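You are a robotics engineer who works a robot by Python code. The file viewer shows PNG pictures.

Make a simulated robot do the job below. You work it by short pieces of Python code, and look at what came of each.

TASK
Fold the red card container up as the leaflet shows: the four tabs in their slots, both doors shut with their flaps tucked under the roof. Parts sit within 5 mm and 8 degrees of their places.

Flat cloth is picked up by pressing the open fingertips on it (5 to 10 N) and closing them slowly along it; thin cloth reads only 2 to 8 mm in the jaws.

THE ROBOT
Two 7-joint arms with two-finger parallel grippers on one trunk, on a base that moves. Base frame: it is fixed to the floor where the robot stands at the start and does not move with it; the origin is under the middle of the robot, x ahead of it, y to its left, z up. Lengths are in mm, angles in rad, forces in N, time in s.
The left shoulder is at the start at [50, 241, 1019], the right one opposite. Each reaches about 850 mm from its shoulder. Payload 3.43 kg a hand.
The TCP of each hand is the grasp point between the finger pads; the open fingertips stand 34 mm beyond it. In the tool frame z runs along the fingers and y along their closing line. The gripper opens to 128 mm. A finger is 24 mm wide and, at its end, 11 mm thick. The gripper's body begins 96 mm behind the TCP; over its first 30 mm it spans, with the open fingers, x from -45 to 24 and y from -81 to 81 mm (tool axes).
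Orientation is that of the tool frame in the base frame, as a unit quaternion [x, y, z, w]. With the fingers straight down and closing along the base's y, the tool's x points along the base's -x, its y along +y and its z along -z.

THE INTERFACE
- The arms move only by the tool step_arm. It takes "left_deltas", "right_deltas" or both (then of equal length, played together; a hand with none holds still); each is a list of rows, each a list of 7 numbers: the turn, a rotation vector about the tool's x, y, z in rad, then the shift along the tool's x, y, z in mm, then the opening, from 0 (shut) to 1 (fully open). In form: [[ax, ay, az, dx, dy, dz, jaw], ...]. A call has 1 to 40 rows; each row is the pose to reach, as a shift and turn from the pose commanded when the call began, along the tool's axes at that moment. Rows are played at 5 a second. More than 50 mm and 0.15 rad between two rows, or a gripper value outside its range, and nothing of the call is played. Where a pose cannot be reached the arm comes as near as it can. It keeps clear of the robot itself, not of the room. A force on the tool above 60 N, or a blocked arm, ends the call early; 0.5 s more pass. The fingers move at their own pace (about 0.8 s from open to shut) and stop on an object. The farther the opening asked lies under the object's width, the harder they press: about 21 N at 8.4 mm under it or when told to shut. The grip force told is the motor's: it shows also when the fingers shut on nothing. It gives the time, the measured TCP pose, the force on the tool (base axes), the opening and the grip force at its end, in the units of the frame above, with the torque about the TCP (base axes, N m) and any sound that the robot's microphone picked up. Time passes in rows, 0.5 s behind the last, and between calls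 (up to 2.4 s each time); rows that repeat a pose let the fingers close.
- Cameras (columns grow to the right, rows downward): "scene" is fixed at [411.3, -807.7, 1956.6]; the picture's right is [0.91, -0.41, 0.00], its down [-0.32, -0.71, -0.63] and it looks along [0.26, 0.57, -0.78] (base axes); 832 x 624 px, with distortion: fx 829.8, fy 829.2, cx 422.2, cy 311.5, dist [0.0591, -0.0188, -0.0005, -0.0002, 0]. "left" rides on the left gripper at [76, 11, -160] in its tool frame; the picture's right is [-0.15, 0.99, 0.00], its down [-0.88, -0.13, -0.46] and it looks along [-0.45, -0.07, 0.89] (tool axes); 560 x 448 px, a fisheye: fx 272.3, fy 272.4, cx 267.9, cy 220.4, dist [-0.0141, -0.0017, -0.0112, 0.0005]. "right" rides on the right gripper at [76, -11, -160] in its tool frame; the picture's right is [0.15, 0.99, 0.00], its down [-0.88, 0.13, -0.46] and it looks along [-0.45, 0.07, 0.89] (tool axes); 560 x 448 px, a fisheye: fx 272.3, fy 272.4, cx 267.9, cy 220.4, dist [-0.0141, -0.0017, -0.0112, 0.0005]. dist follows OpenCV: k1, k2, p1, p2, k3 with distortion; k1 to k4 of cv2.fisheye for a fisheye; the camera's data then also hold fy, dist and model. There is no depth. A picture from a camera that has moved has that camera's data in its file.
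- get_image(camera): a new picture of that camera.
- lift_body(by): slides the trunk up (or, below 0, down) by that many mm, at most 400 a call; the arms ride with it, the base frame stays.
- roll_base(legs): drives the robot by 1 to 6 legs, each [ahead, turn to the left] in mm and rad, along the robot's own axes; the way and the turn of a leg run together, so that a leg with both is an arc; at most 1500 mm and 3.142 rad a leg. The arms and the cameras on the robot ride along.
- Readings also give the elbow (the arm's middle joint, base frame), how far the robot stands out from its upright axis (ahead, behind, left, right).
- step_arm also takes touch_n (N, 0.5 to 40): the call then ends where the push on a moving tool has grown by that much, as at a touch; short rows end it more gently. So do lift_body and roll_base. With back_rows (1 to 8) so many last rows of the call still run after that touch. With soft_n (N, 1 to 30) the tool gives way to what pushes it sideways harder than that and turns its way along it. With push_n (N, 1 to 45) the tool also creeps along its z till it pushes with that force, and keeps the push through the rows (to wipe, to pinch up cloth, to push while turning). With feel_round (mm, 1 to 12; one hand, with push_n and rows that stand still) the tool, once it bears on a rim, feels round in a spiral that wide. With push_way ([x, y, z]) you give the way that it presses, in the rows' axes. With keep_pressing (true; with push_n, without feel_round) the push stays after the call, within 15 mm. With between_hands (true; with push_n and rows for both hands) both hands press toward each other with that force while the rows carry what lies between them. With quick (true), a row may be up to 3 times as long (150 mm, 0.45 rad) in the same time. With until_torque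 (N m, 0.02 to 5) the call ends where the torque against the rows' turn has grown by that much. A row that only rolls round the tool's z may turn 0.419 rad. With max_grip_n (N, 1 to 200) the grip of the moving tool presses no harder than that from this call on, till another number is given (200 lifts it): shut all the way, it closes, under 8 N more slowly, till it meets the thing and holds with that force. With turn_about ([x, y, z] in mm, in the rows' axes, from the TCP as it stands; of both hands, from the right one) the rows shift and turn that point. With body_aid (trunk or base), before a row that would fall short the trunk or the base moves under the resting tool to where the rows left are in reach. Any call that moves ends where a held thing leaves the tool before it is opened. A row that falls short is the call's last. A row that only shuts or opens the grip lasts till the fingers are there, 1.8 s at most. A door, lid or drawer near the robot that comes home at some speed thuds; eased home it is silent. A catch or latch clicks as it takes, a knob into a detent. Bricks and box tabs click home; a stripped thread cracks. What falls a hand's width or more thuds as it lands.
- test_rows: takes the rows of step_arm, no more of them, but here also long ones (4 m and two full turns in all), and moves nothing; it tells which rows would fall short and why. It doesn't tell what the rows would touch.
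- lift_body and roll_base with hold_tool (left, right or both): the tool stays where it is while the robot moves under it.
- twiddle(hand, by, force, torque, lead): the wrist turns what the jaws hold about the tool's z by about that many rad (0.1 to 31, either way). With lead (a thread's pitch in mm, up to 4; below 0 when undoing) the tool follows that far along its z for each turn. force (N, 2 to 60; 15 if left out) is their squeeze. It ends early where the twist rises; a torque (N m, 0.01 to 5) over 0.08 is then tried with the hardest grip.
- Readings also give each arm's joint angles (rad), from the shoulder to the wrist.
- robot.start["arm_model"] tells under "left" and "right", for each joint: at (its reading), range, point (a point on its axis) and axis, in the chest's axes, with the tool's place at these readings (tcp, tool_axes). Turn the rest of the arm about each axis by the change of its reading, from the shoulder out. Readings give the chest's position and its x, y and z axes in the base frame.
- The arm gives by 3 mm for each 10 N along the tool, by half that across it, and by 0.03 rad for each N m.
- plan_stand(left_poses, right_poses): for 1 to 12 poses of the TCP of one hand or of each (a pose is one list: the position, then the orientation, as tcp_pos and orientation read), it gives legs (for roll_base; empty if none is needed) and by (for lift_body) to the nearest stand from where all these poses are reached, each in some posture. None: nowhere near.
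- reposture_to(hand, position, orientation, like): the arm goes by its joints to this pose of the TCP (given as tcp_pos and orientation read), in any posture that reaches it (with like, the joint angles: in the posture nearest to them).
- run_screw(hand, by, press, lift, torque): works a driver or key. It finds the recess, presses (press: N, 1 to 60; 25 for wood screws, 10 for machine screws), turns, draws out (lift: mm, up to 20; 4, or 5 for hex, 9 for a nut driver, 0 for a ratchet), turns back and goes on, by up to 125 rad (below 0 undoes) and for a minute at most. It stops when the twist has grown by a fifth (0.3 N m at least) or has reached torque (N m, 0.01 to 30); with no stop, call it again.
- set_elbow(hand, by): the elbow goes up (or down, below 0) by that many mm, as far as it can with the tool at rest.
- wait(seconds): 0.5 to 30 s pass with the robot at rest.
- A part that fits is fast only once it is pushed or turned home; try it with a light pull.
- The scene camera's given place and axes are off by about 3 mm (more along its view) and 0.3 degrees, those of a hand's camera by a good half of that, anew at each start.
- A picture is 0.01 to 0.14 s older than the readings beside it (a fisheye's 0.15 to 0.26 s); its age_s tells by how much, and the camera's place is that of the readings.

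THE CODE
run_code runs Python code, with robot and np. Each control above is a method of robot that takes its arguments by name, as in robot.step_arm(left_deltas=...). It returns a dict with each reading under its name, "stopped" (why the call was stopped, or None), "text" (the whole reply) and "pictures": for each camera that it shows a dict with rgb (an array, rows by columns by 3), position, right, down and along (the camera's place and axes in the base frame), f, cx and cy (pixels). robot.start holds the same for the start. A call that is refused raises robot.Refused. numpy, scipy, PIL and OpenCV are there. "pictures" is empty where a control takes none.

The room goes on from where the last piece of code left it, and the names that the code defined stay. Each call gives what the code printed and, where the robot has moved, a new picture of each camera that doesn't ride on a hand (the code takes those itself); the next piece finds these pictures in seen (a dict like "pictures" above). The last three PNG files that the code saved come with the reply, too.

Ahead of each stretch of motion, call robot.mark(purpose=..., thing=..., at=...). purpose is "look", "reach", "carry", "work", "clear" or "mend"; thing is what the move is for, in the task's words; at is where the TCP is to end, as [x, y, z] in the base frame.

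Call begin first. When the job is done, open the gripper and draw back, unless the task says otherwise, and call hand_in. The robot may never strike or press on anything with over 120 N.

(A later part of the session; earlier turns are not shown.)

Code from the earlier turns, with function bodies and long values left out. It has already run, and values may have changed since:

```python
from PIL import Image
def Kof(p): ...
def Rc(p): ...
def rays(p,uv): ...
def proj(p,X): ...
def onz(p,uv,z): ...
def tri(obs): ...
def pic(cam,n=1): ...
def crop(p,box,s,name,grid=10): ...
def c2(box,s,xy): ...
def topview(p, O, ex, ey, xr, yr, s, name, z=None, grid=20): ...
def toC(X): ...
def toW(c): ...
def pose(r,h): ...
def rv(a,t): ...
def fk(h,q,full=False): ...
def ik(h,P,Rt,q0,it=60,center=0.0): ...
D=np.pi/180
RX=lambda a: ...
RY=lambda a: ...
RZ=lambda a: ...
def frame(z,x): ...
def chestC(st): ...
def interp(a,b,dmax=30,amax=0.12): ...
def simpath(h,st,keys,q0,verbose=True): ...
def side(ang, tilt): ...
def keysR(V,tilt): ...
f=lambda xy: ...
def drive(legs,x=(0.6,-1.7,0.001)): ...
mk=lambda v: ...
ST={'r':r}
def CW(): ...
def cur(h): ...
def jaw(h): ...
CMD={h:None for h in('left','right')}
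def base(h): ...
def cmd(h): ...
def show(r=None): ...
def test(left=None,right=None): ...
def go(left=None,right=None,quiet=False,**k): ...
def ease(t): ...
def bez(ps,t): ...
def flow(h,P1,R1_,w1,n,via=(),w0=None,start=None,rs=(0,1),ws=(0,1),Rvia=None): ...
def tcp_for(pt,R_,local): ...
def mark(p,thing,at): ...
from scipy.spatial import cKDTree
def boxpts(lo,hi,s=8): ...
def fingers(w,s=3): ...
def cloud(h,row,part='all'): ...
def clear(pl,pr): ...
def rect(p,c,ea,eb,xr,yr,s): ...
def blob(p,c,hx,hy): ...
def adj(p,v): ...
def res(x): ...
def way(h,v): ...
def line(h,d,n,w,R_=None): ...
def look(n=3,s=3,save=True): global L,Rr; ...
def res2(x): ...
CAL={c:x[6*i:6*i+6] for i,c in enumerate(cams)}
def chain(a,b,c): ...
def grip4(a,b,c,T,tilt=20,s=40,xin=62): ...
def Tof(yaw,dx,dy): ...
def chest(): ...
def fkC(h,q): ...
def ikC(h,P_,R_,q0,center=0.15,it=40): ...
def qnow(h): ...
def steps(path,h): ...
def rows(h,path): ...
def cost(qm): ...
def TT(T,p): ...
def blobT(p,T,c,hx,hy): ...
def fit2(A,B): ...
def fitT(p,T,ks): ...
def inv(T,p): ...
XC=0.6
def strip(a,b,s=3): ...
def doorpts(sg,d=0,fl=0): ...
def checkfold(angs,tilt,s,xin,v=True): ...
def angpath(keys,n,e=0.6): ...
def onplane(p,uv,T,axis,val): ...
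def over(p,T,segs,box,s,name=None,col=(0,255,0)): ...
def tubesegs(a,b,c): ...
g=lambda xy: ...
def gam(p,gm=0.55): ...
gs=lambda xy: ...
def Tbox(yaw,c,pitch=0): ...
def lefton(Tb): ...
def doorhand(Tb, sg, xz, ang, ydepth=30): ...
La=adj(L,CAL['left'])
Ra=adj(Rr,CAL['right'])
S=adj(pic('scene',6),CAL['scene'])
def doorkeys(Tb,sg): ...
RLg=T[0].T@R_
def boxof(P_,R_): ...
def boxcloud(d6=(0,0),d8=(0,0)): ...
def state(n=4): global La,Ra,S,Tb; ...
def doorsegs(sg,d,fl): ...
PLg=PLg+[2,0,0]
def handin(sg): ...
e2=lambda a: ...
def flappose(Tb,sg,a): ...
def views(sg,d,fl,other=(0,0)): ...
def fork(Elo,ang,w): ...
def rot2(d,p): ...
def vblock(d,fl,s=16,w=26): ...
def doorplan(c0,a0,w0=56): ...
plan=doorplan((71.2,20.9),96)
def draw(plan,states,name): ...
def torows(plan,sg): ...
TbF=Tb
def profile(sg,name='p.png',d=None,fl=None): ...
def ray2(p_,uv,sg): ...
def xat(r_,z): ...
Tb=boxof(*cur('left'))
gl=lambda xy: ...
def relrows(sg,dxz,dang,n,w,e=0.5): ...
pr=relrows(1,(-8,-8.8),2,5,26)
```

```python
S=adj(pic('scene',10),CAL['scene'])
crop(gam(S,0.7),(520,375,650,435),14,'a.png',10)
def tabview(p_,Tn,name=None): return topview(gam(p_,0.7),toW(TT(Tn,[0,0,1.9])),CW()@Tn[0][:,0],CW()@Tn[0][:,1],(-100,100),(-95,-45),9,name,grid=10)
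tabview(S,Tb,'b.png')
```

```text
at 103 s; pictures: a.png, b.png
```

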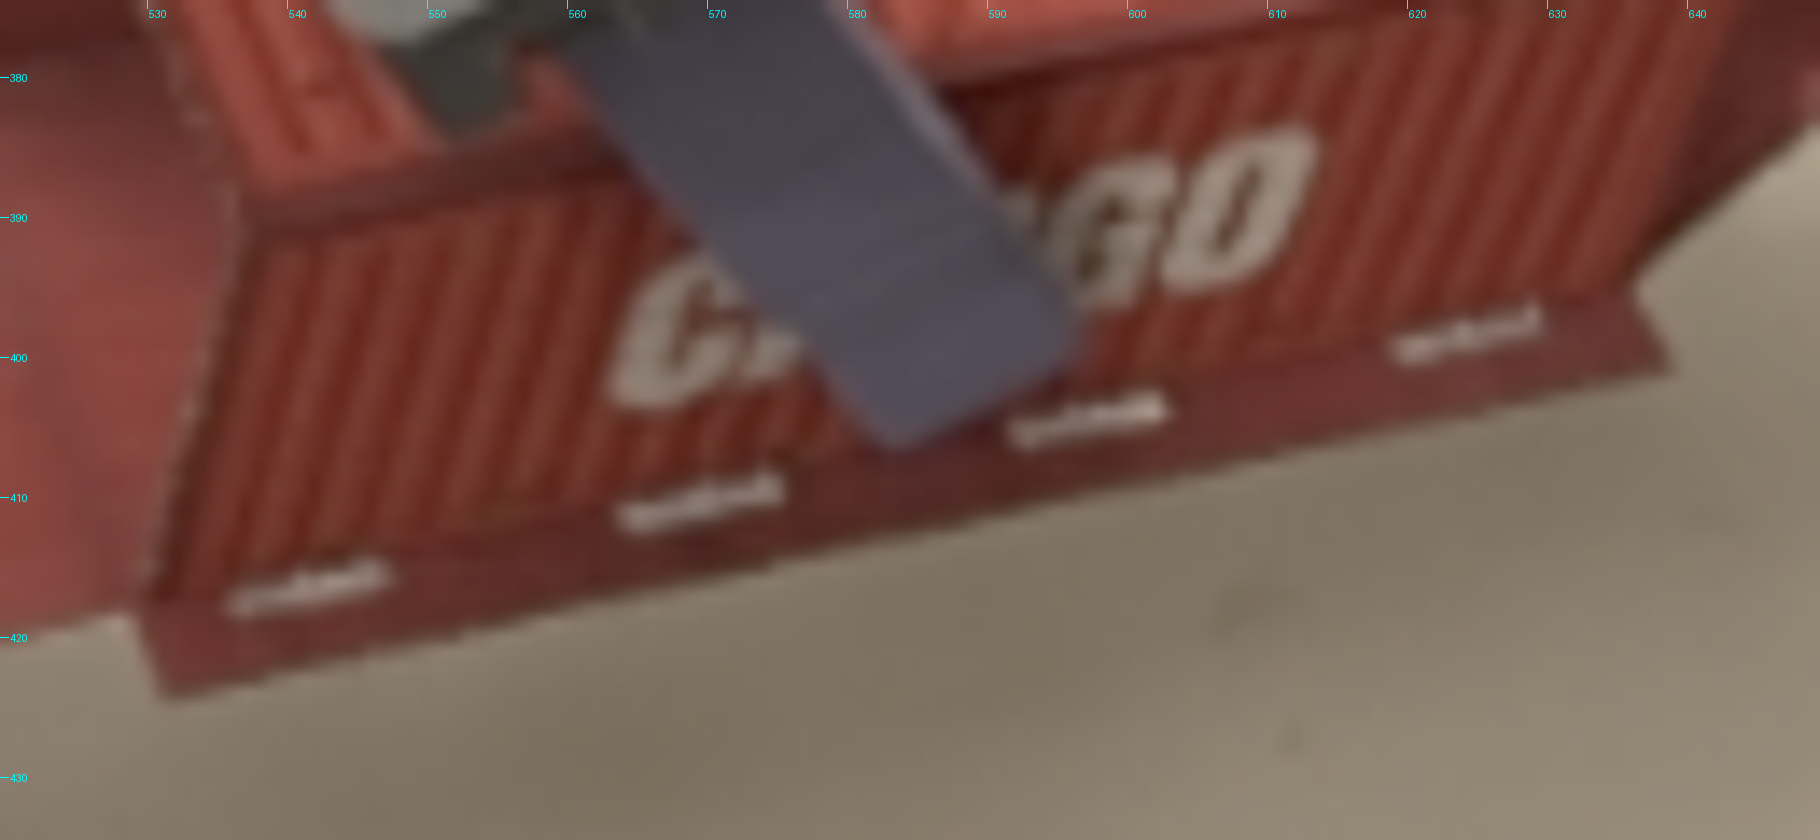

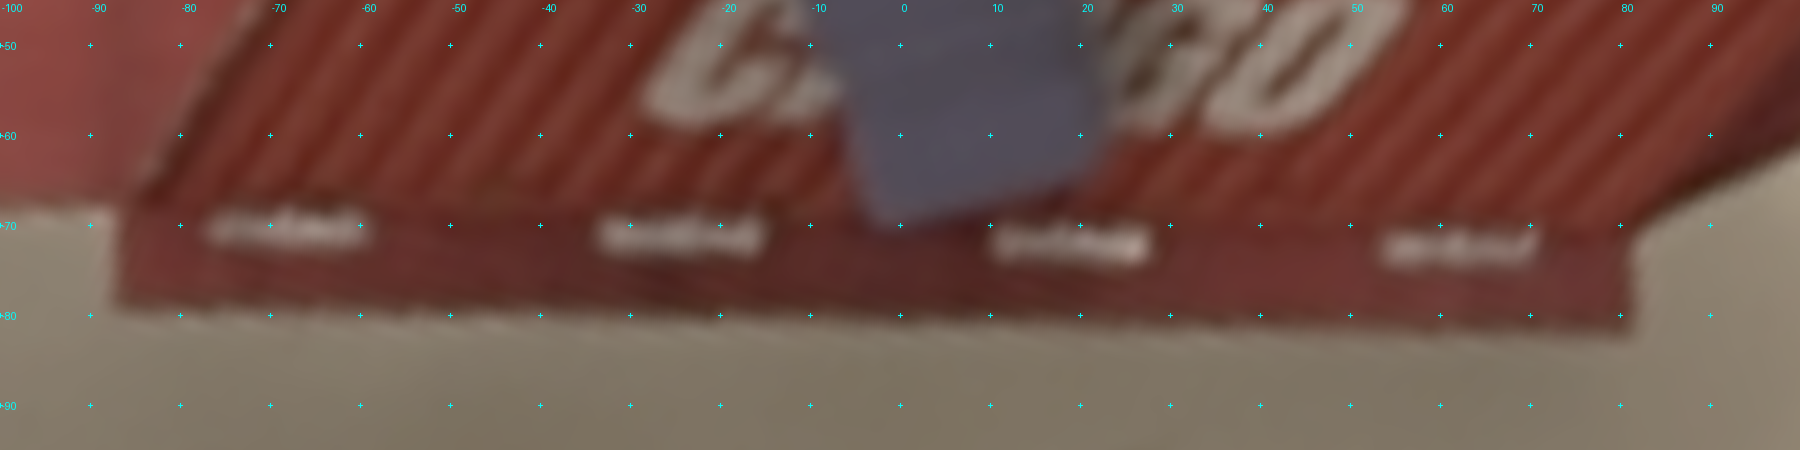

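```python
def relplan(sg,c0,a0,plan):
    p,R_=cmd('right');tip=p+34*R_[:,2];o=[]
    for c,a,w in plan:
        Ri=TbF[0]@RY(-sg*(a-a0))@TbF[0].T@R_;d_=np.array(c)-c0
        o.append((tip+TbF[0]@np.array([sg*d_[0],0,d_[1]])-34*Ri[:,2],Ri,w))
    return o
plan=[fork(rot2(d,(rho,-1.25)),a,26) for d,rho,a in[(63,41.3,11.5),(66.5,41.9,13),(70,42.4,14.5),(73,43.3,15.5),(74.3,47,15),(74.8,52,13.5),(76,57,11.5),(79,60,9.5),(83,60.5,7.5)]]
pr=relplan(1,np.array([30.6,50]),10.4,plan)
mark('work','step 6: shut door 6, flap 5 under the roof',pr[-1][0])
go(right=pr,touch_n=6);state();handin(1);profile(1);views(1,85,93)
```

```text
t 105.0 stopped: None
 left  [ 61.6 -14.8 148.5] z [ 0.269  0.387 -0.882] x [0.506 0.723 0.471] F [-3.6 -2.9  3.3] T [ 0.18 -0.18 -0.03] w 71.1 g 16.4
       q [ 2.27 -0.05 -1.93  1.84 -1.46  0.91  1.35] elb [-280. -100.  482.]
 right [160.6  64.6 157.1] z [-0.818  0.576 -0.005] x [0.57  0.811 0.132] F [ 2.6  2.5 -2.2] T [ 0.09 -0.08 -0.02] w 26.0 g 1.8
       q [ 1.14  1.44 -1.54  1.94  0.36  0.58 -0.78] elb [ 466. -333.  263.]
  > right joints allow a turn about the tool's z of: [3.84, -2.269]
hand {'xz': array([19.7, 63.2]), 'ang': np.float64(7.5), 'depth': np.float64(30.9), 'w': 26.0}
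at 105 s; pictures: scene, p.png, a.png, L.png
```

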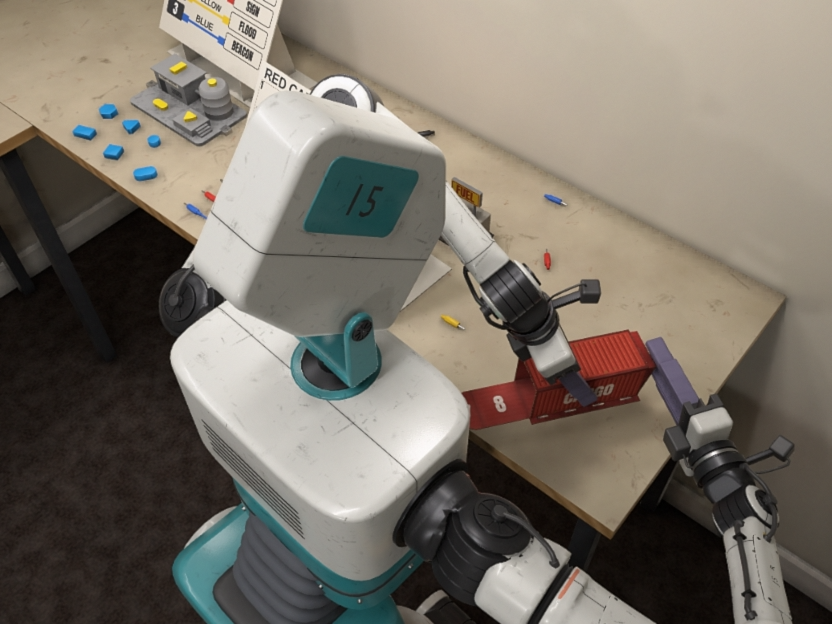

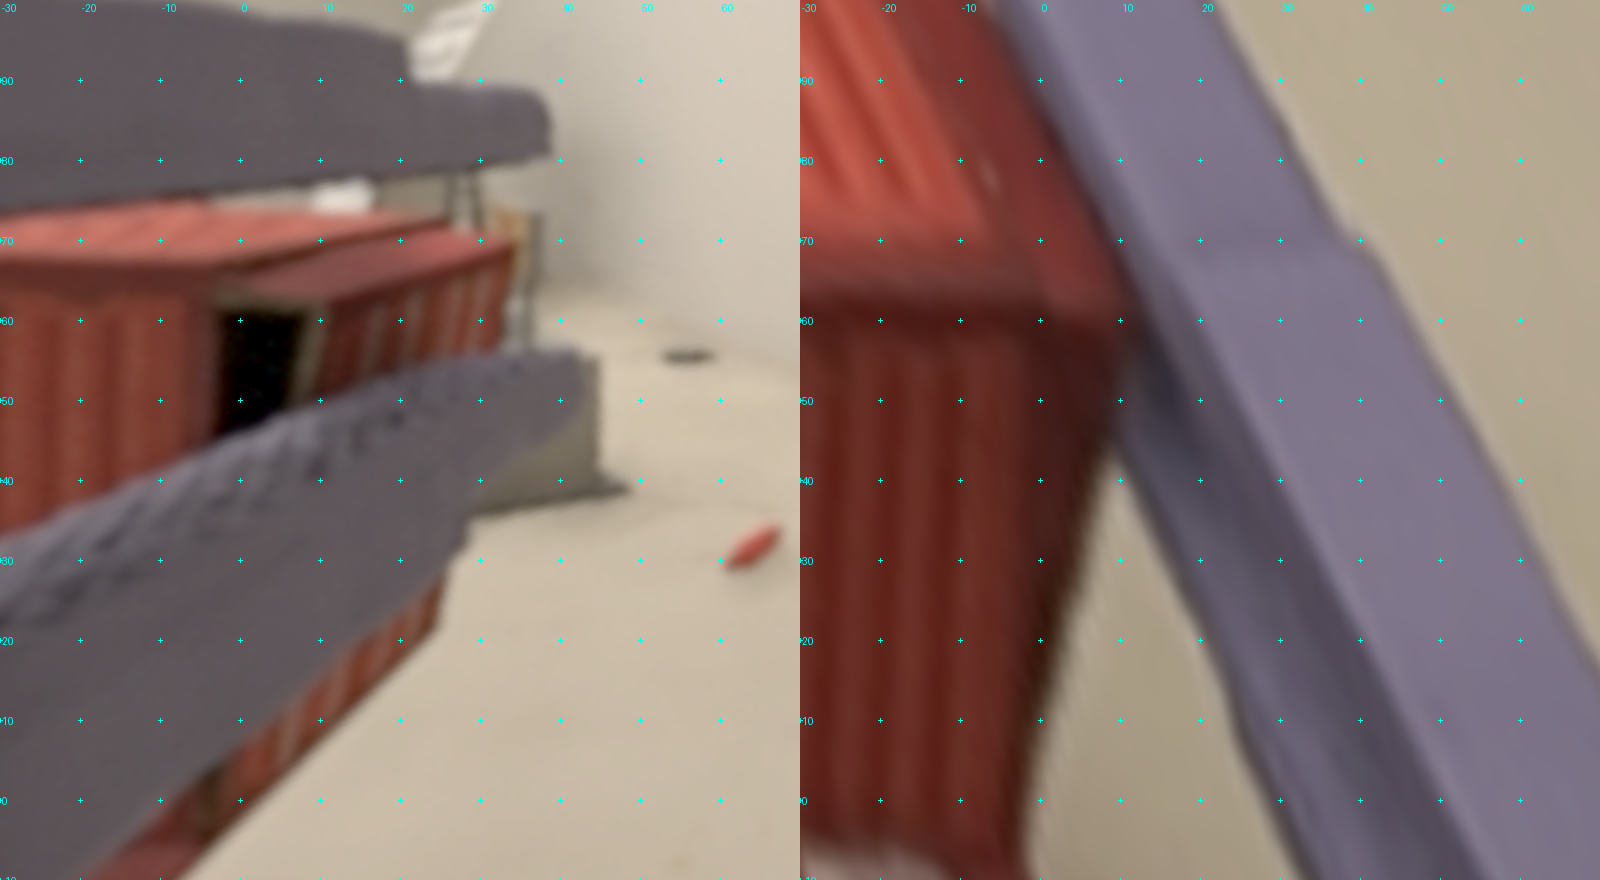

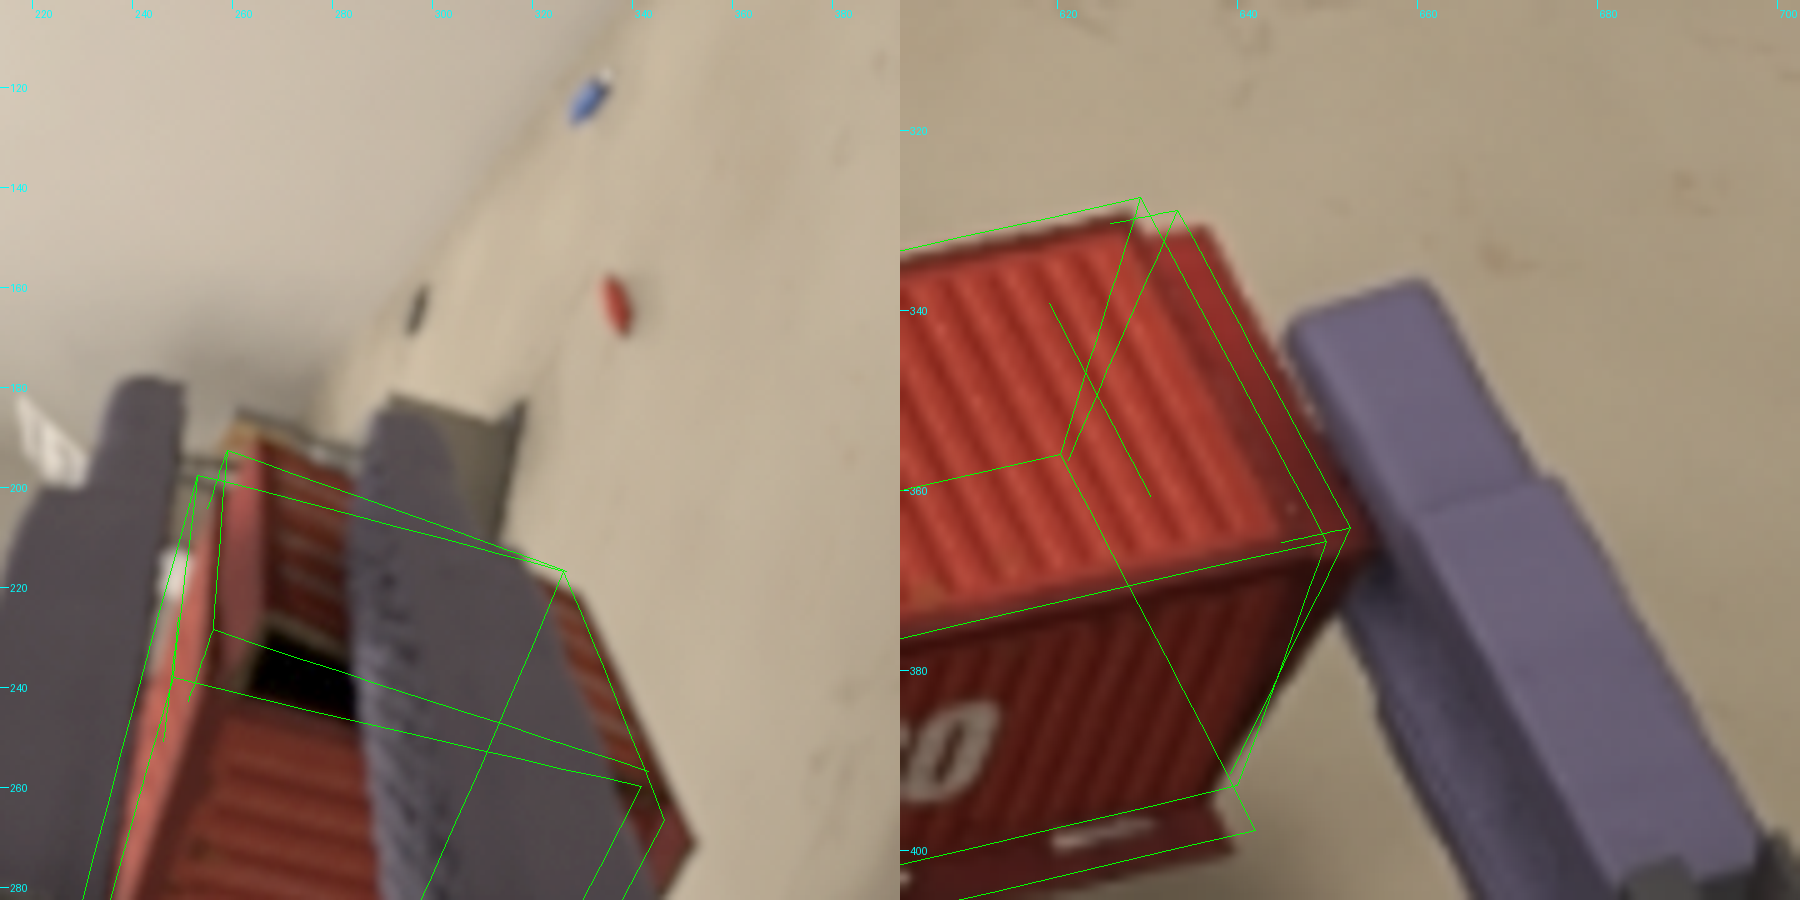

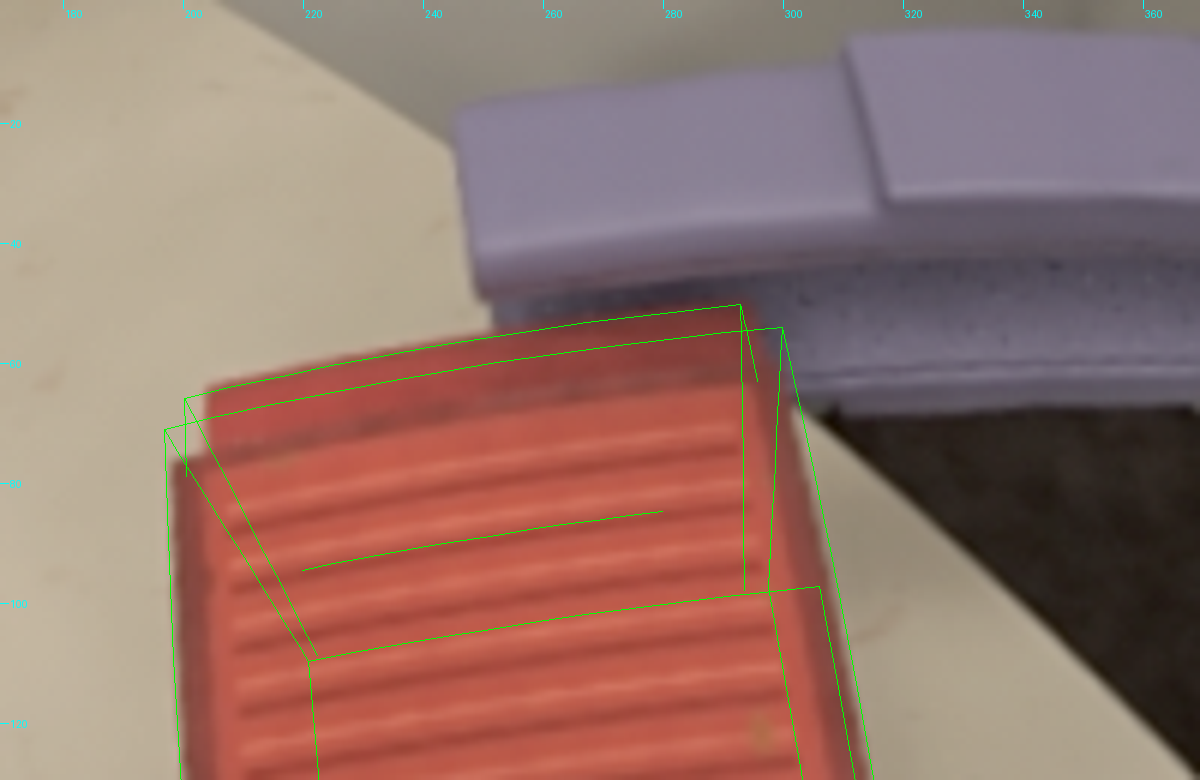

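```python
pr=relrows(1,(-11,-0.5),-2,8,26,e=0.3)
go(right=pr,touch_n=6);state();handin(1);profile(1);views(1,90,90)
```

```text
t 107.1 stopped: None
 left  [ 61.5 -15.1 148.2] z [ 0.269  0.387 -0.882] x [0.506 0.723 0.471] F [-2.1 -2.4  2.4] T [ 0.17 -0.15 -0.1 ] w 71.1 g 16.6
       q [ 2.27 -0.05 -1.92  1.84 -1.46  0.91  1.35] elb [-280. -100.  482.]
 right [155.6  54.3 159.6] z [-0.816  0.578 -0.007] x [0.575 0.813 0.095] F [ 1.9  3.3 -2.4] T [ 0.05 -0.07 -0.03] w 26.4 g 1.0
       q [ 1.13  1.46 -1.53  1.99  0.38  0.56 -0.77] elb [ 463. -337.  267.]
  > right joints allow a turn about the tool's z of: [3.84, -2.269]
hand {'xz': array([ 8.9, 66. ]), 'ang': np.float64(5.3), 'depth': np.float64(29.0), 'w': 26.4}
at 107 s; pictures: scene, p.png, a.png, L.png
```

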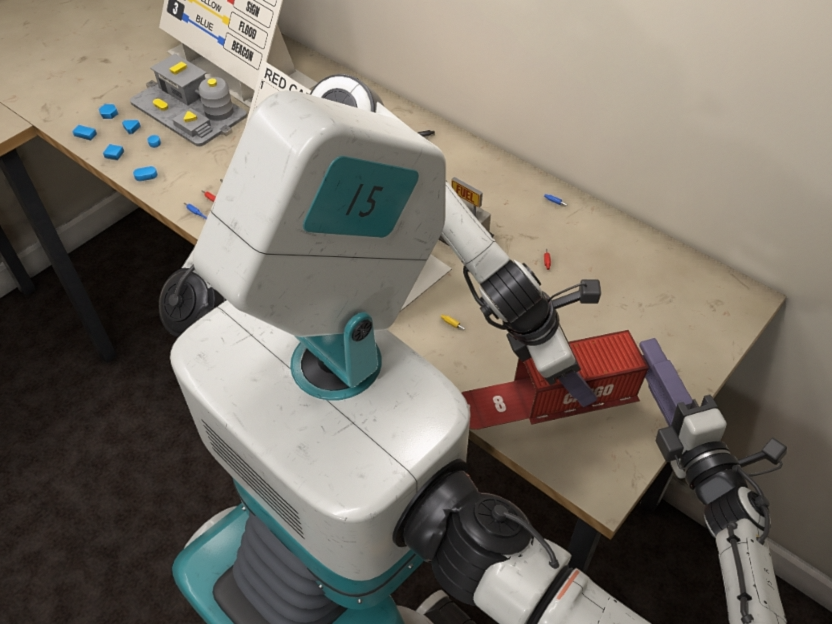

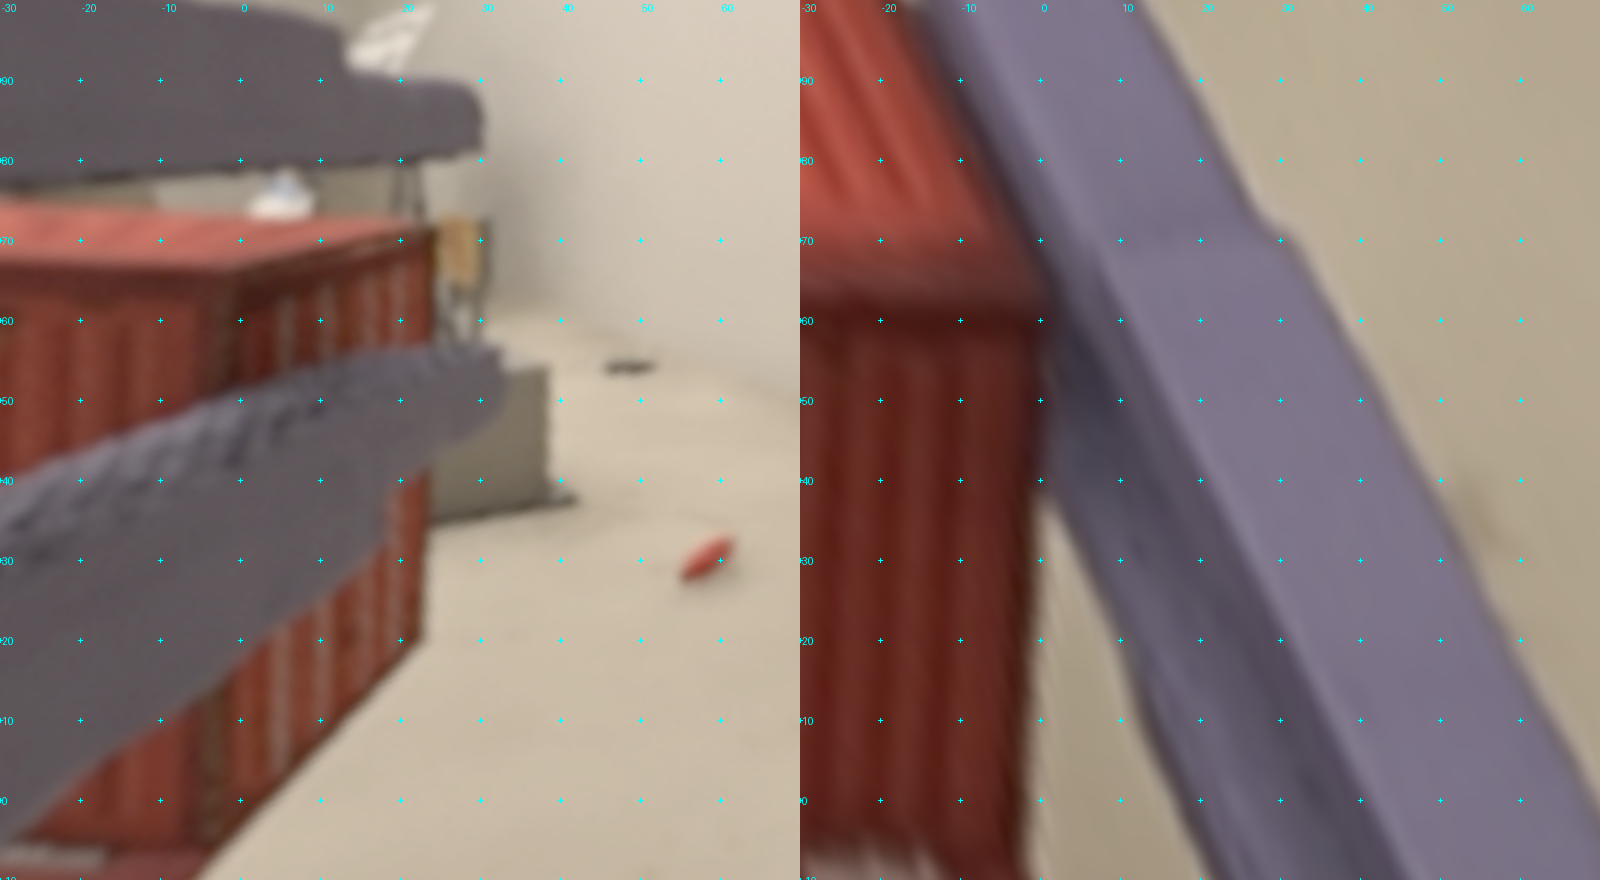

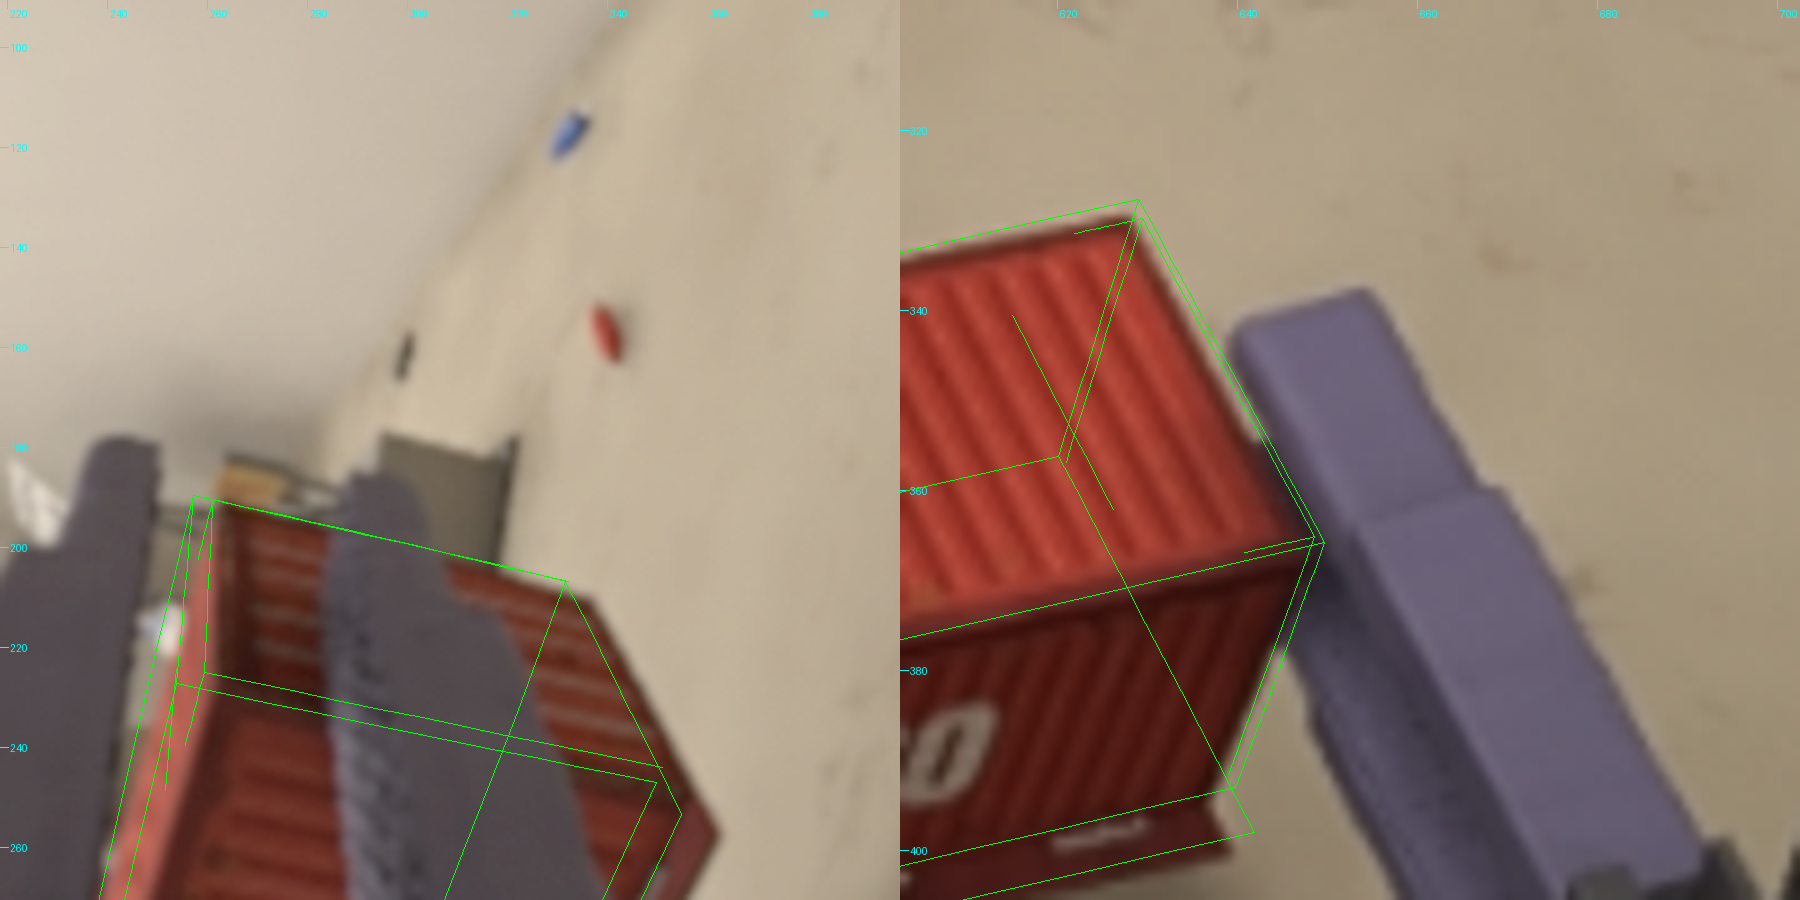

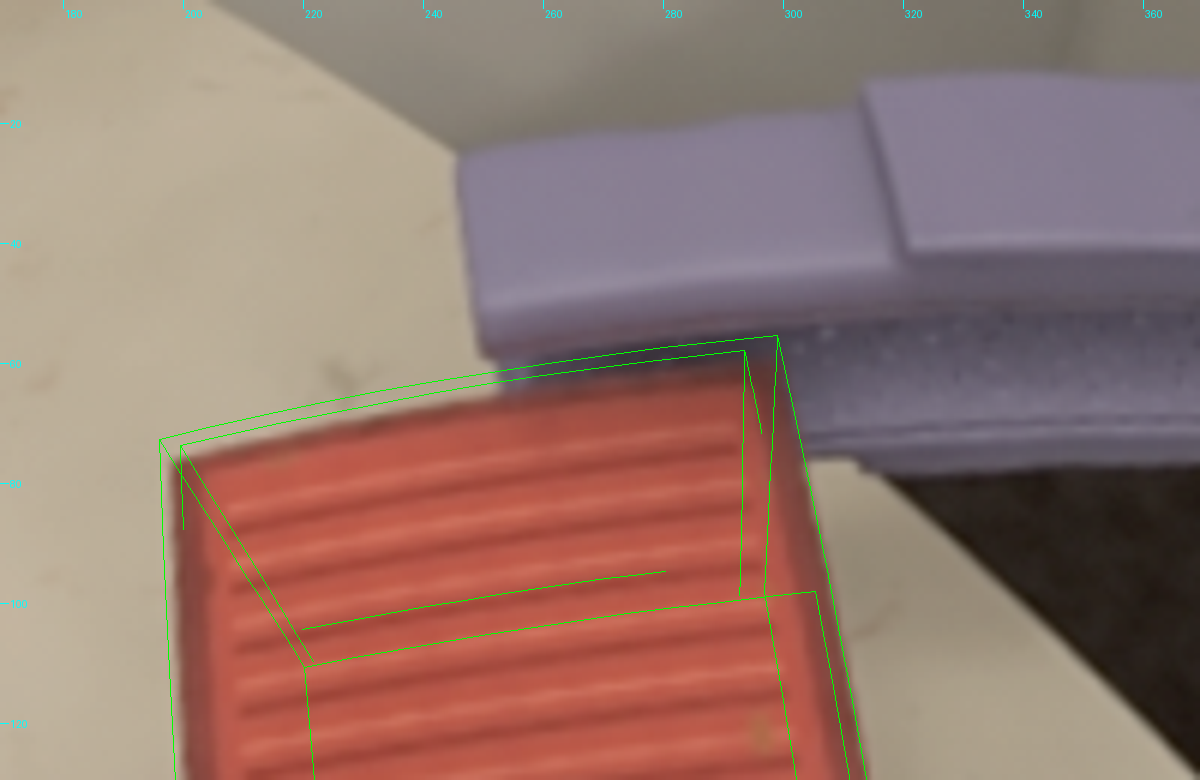

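```python
p,R_=cmd('right');u6=TbF[0][:,0]
pr=flow('right',p+u6*40+[0,0,-12]-12*R_[:,2],R_,20,6,via=[p+u6*20],w0=26,ws=(0.6,0.7))
mark('clear','door 6',pr[-1][0])
go(right=pr);state(6);handin(1);profile(1);views(1,90,90)
over(gam(S,0.8),Tb,tubesegs(90,90,90)+doorsegs(-1,0,0),(450,300,690,440),7,'S.png')
```

```text
t 108.7 stopped: None
 left  [ 59.6 -14.2 145.7] z [ 0.265  0.385 -0.884] x [0.506 0.725 0.467] F [-0.6  0.2  0.4] T [-0.01 -0.03 -0.03] w 71.1 g 16.2
       q [ 2.27 -0.05 -1.93  1.83 -1.45  0.92  1.34] elb [-274.  -95.  480.]
 right [183.8  80.  146.2] z [-0.82   0.573 -0.001] x [0.57  0.816 0.092] F [-0.  -0.5  1.1] T [ 0.03 -0.04  0.01] w 19.4 g 0.0
       q [ 1.13  1.4  -1.54  1.81  0.32  0.68 -0.7 ] elb [ 462. -319.  259.]
  > right joints allow a turn about the tool's z of: [3.84, -2.443]
hand {'xz': array([46.1, 55.9]), 'ang': np.float64(5.4), 'depth': np.float64(18.5), 'w': 19.4}
at 109 s; pictures: scene, a.png, L.png, S.png
```

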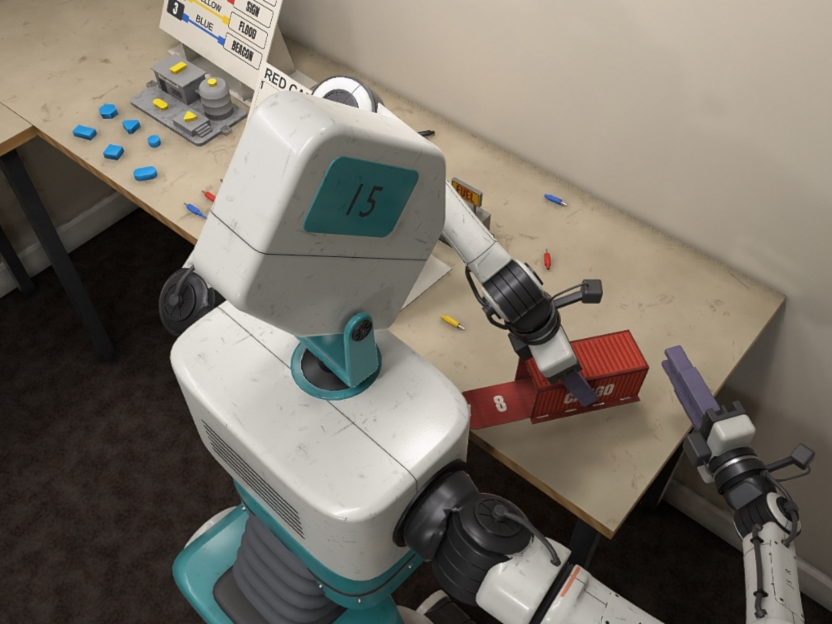

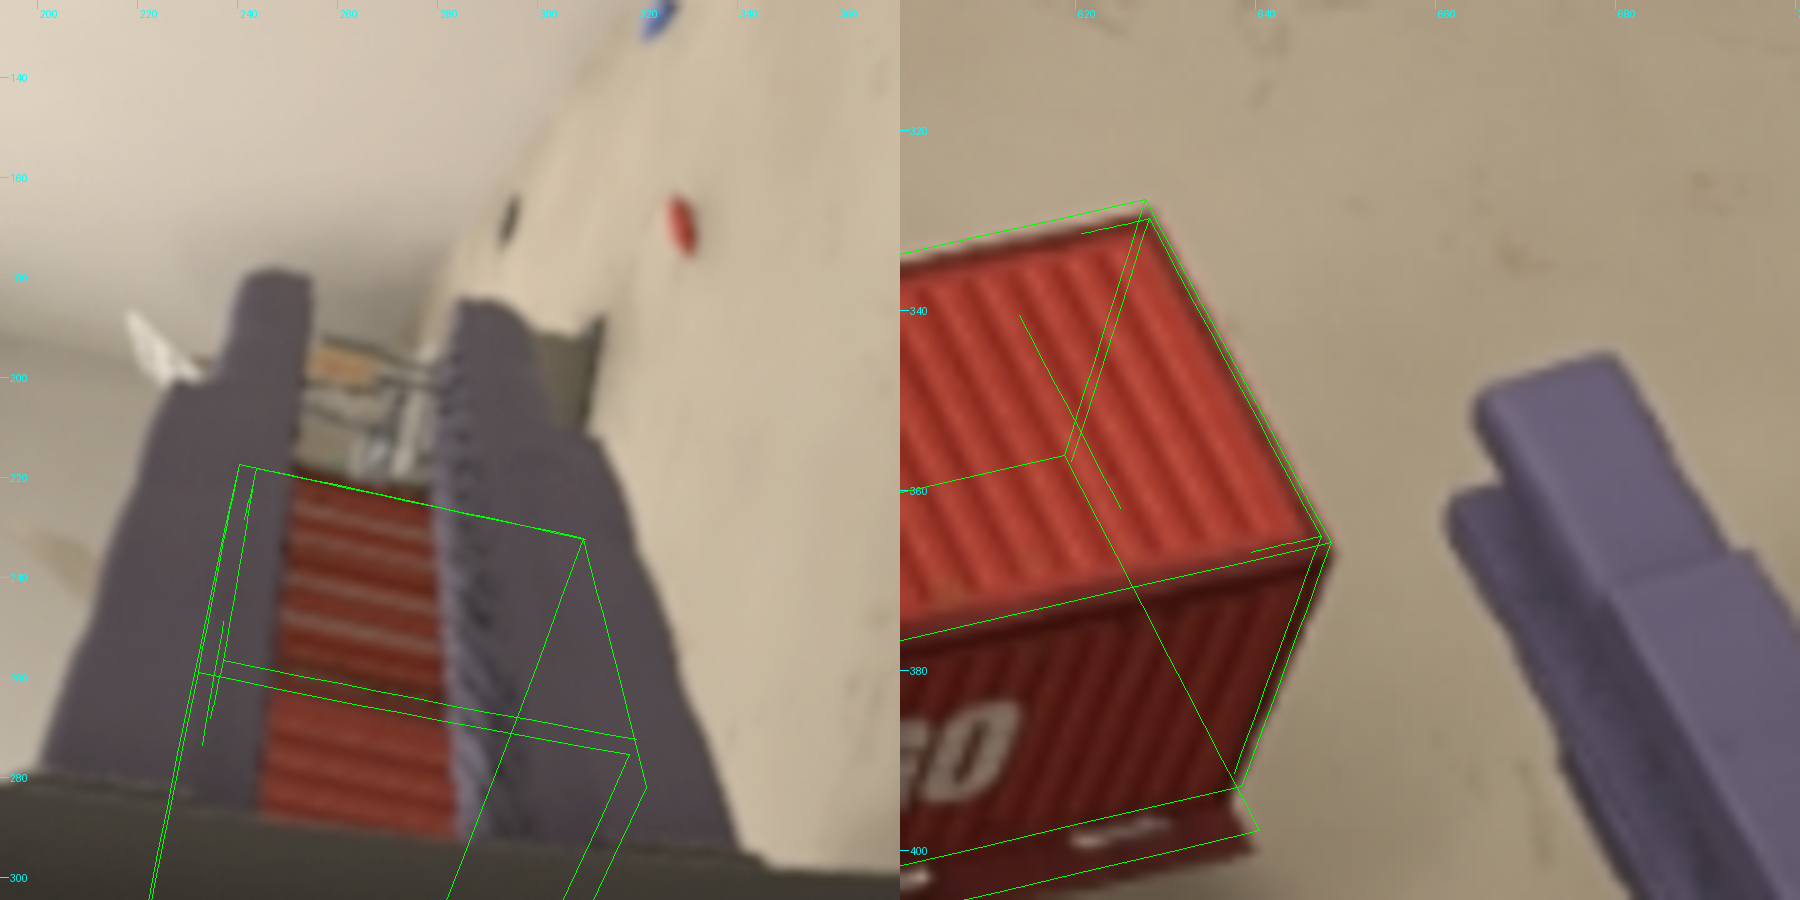

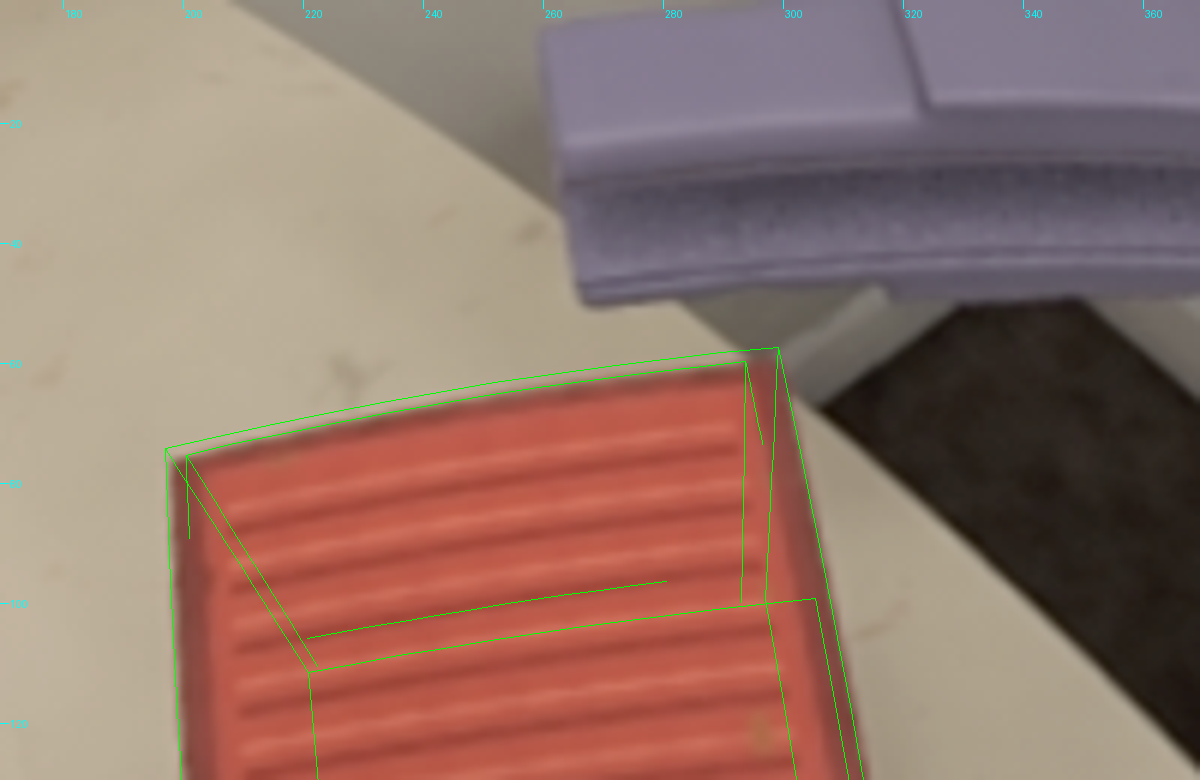

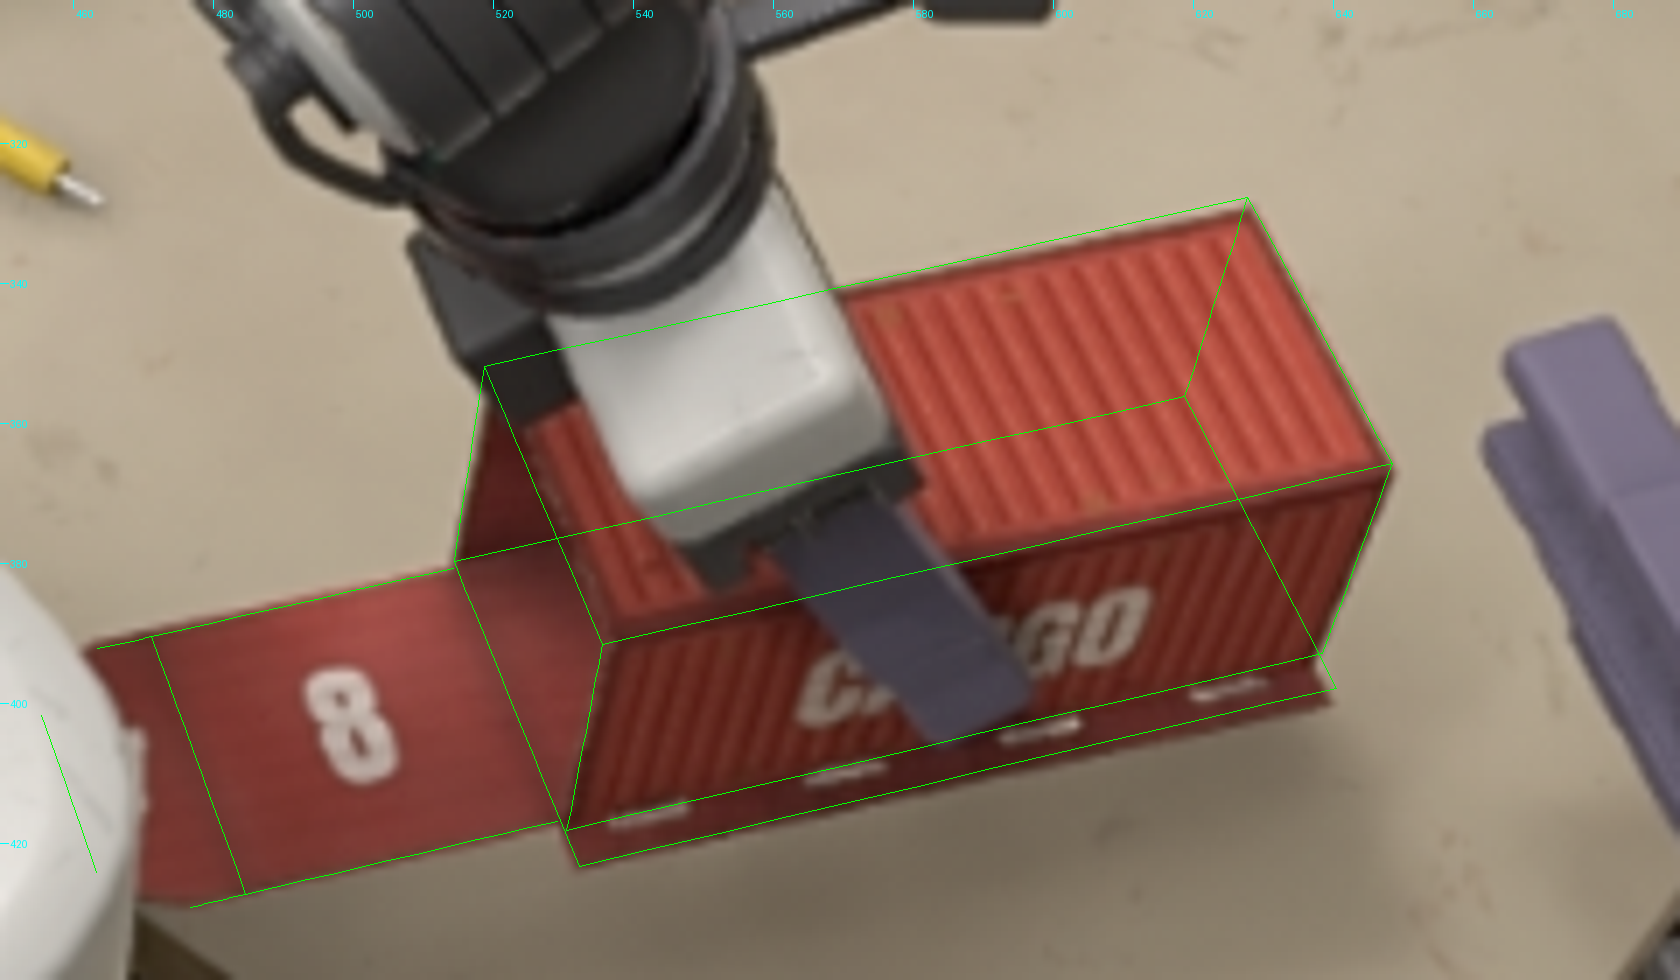

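```python
def regrip(pitch=0,shift=(0,0,0),about=(-50,0,50)):
    global PLg,RLg
    Rr_=RY(pitch);Tn=(Rr_,np.array(about,float)-Rr_@np.array(about,float)+shift);PLg=inv(Tn,PLg);RLg=Rr_.T@RLg
regrip(1.5)
CMD['left']=None;CMD['right']=None
T0=boxof(*cur('left'));c0=TT(T0,[0,-35,0]);cB=np.array([35,20,75.]);TB=Tbox(-125,cB,18)
n=28;pl=[]
y0=np.arctan2(T0[0][1,0],T0[0][0,0])/D;p0=-np.arcsin(T0[0][2,0])/D
for i in range(1,n+1):
    t=0.5*ease(i/n)+0.5*i/n;pl.append((*lefton(Tbox(y0+(-125-y0)*t,c0+(cB-c0)*t,p0+(18-p0)*t)),0))
Pp,Rp=doorhand(TB,-1,(88,0),0,-14)
pr=flow('right',Pp,Rp,20,20,via=[Pp-25*Rp[:,2]],w0=20);pr+=[pr[-1]]*8
KB=cKDTree(boxcloud((90,90),(0,0)))
print([round(KB.query(inv(boxof(a[0],a[1]),cloud('right',b)))[0].min()) for a,b in zip(pl,pr)])
clear(pl,pr);print(steps(pl,'left'),steps(pr,'right'));test(pl,pr)
fut=[(*flappose(TB,-1,a),w) for a,w in((0,14),(50,2),(100,56))]+[(*doorhand(TB,-1,c,a),w) for c,a,w in doorplan((71,21),96)[3::4]]+[(*doorhand(TB,-1,(12,72),5),26)]
clear([pl[-1]],fut);test(right=[pr[-1]]+fut)
```

```text
[34, 36, 37, 38, 39, 38, 40, 45, 52, 61, 71, 83, 96, 109, 115, 116, 114, 109, 101, 93, 86, 79, 67, 55, 43, 33, 24, 17]
clear hh,leafL,leafR,bodyL,bodyR,zL,zR [ 96.9 213.6 426.4 217.2 999.   98.   98.9] [19  8  0  0  0 27 19]
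(np.float64(2.5375785837885814), np.float64(0.14451876430693106)) (np.float64(3.337917099960595), np.float64(0.015470626791006515))
TEST every row is in reach
clear hh,leafL,leafR,bodyL,bodyR,zL,zR [ 24.3 236.8 341.  222.6  68.5  98.   68.5] [10  0 10  0  5  0  5]
TEST every row is in reach
at 109 s; pictures: scene
```

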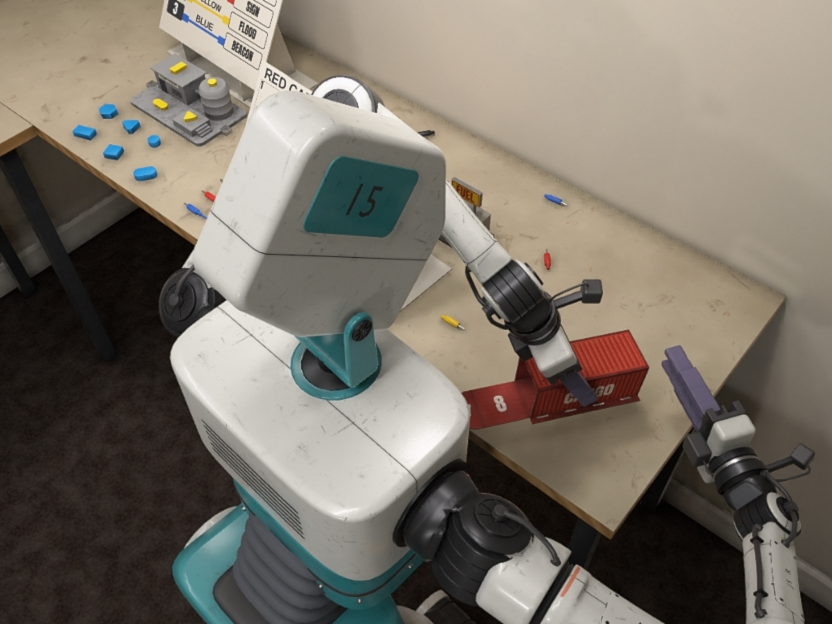

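```python
mark('carry','turn the red card container to bring flap 7 to the right hand',pl[-1][0])
go(pl,pr);state(6);handin(-1);views(-1,0,0)
u,v=proj(S,toW(TT(Tb,[-40,-35,30])))[0].astype(int)
over(gam(S,0.8),Tb,tubesegs(90,90,90)+doorsegs(-1,0,0),(int(u-120),int(v-80),int(u+120),int(v+80)),7,'S.png')
```

```text
t 114.6 stopped: None
 left  [ 36.8  18.3 134.5] z [-0.11  -0.164 -0.98 ] x [-0.559 -0.805  0.197] F [ 0.  -0.7  0. ] T [-0.03  0.03  0.  ] w 71.1 g 15.3
       q [ 1.78 -0.22 -1.6   0.98 -1.24  1.77 -2.46] elb [-220.  -48.  350.]
 right [199.2 107.3 129.6] z [-0.82   0.572 -0.003] x [0.543 0.78  0.31 ] F [-0.  -1.2 -0.1] T [ 0.01 -0.   -0.02] w 19.4 g 0.1
       q [ 1.14  1.32 -1.56  1.66  0.3   0.74 -0.9 ] elb [ 457. -296.  249.]
  > left joints allow a turn about the tool's z of: [0.524, -3.84]
  > right joints allow a turn about the tool's z of: [4.189, -2.269]
hand {'xz': array([86.7, -0.1]), 'ang': np.float64(-0.0), 'depth': np.float64(-13.7), 'w': 19.4}
at 115 s; pictures: scene, a.png, L.png, S.png
```

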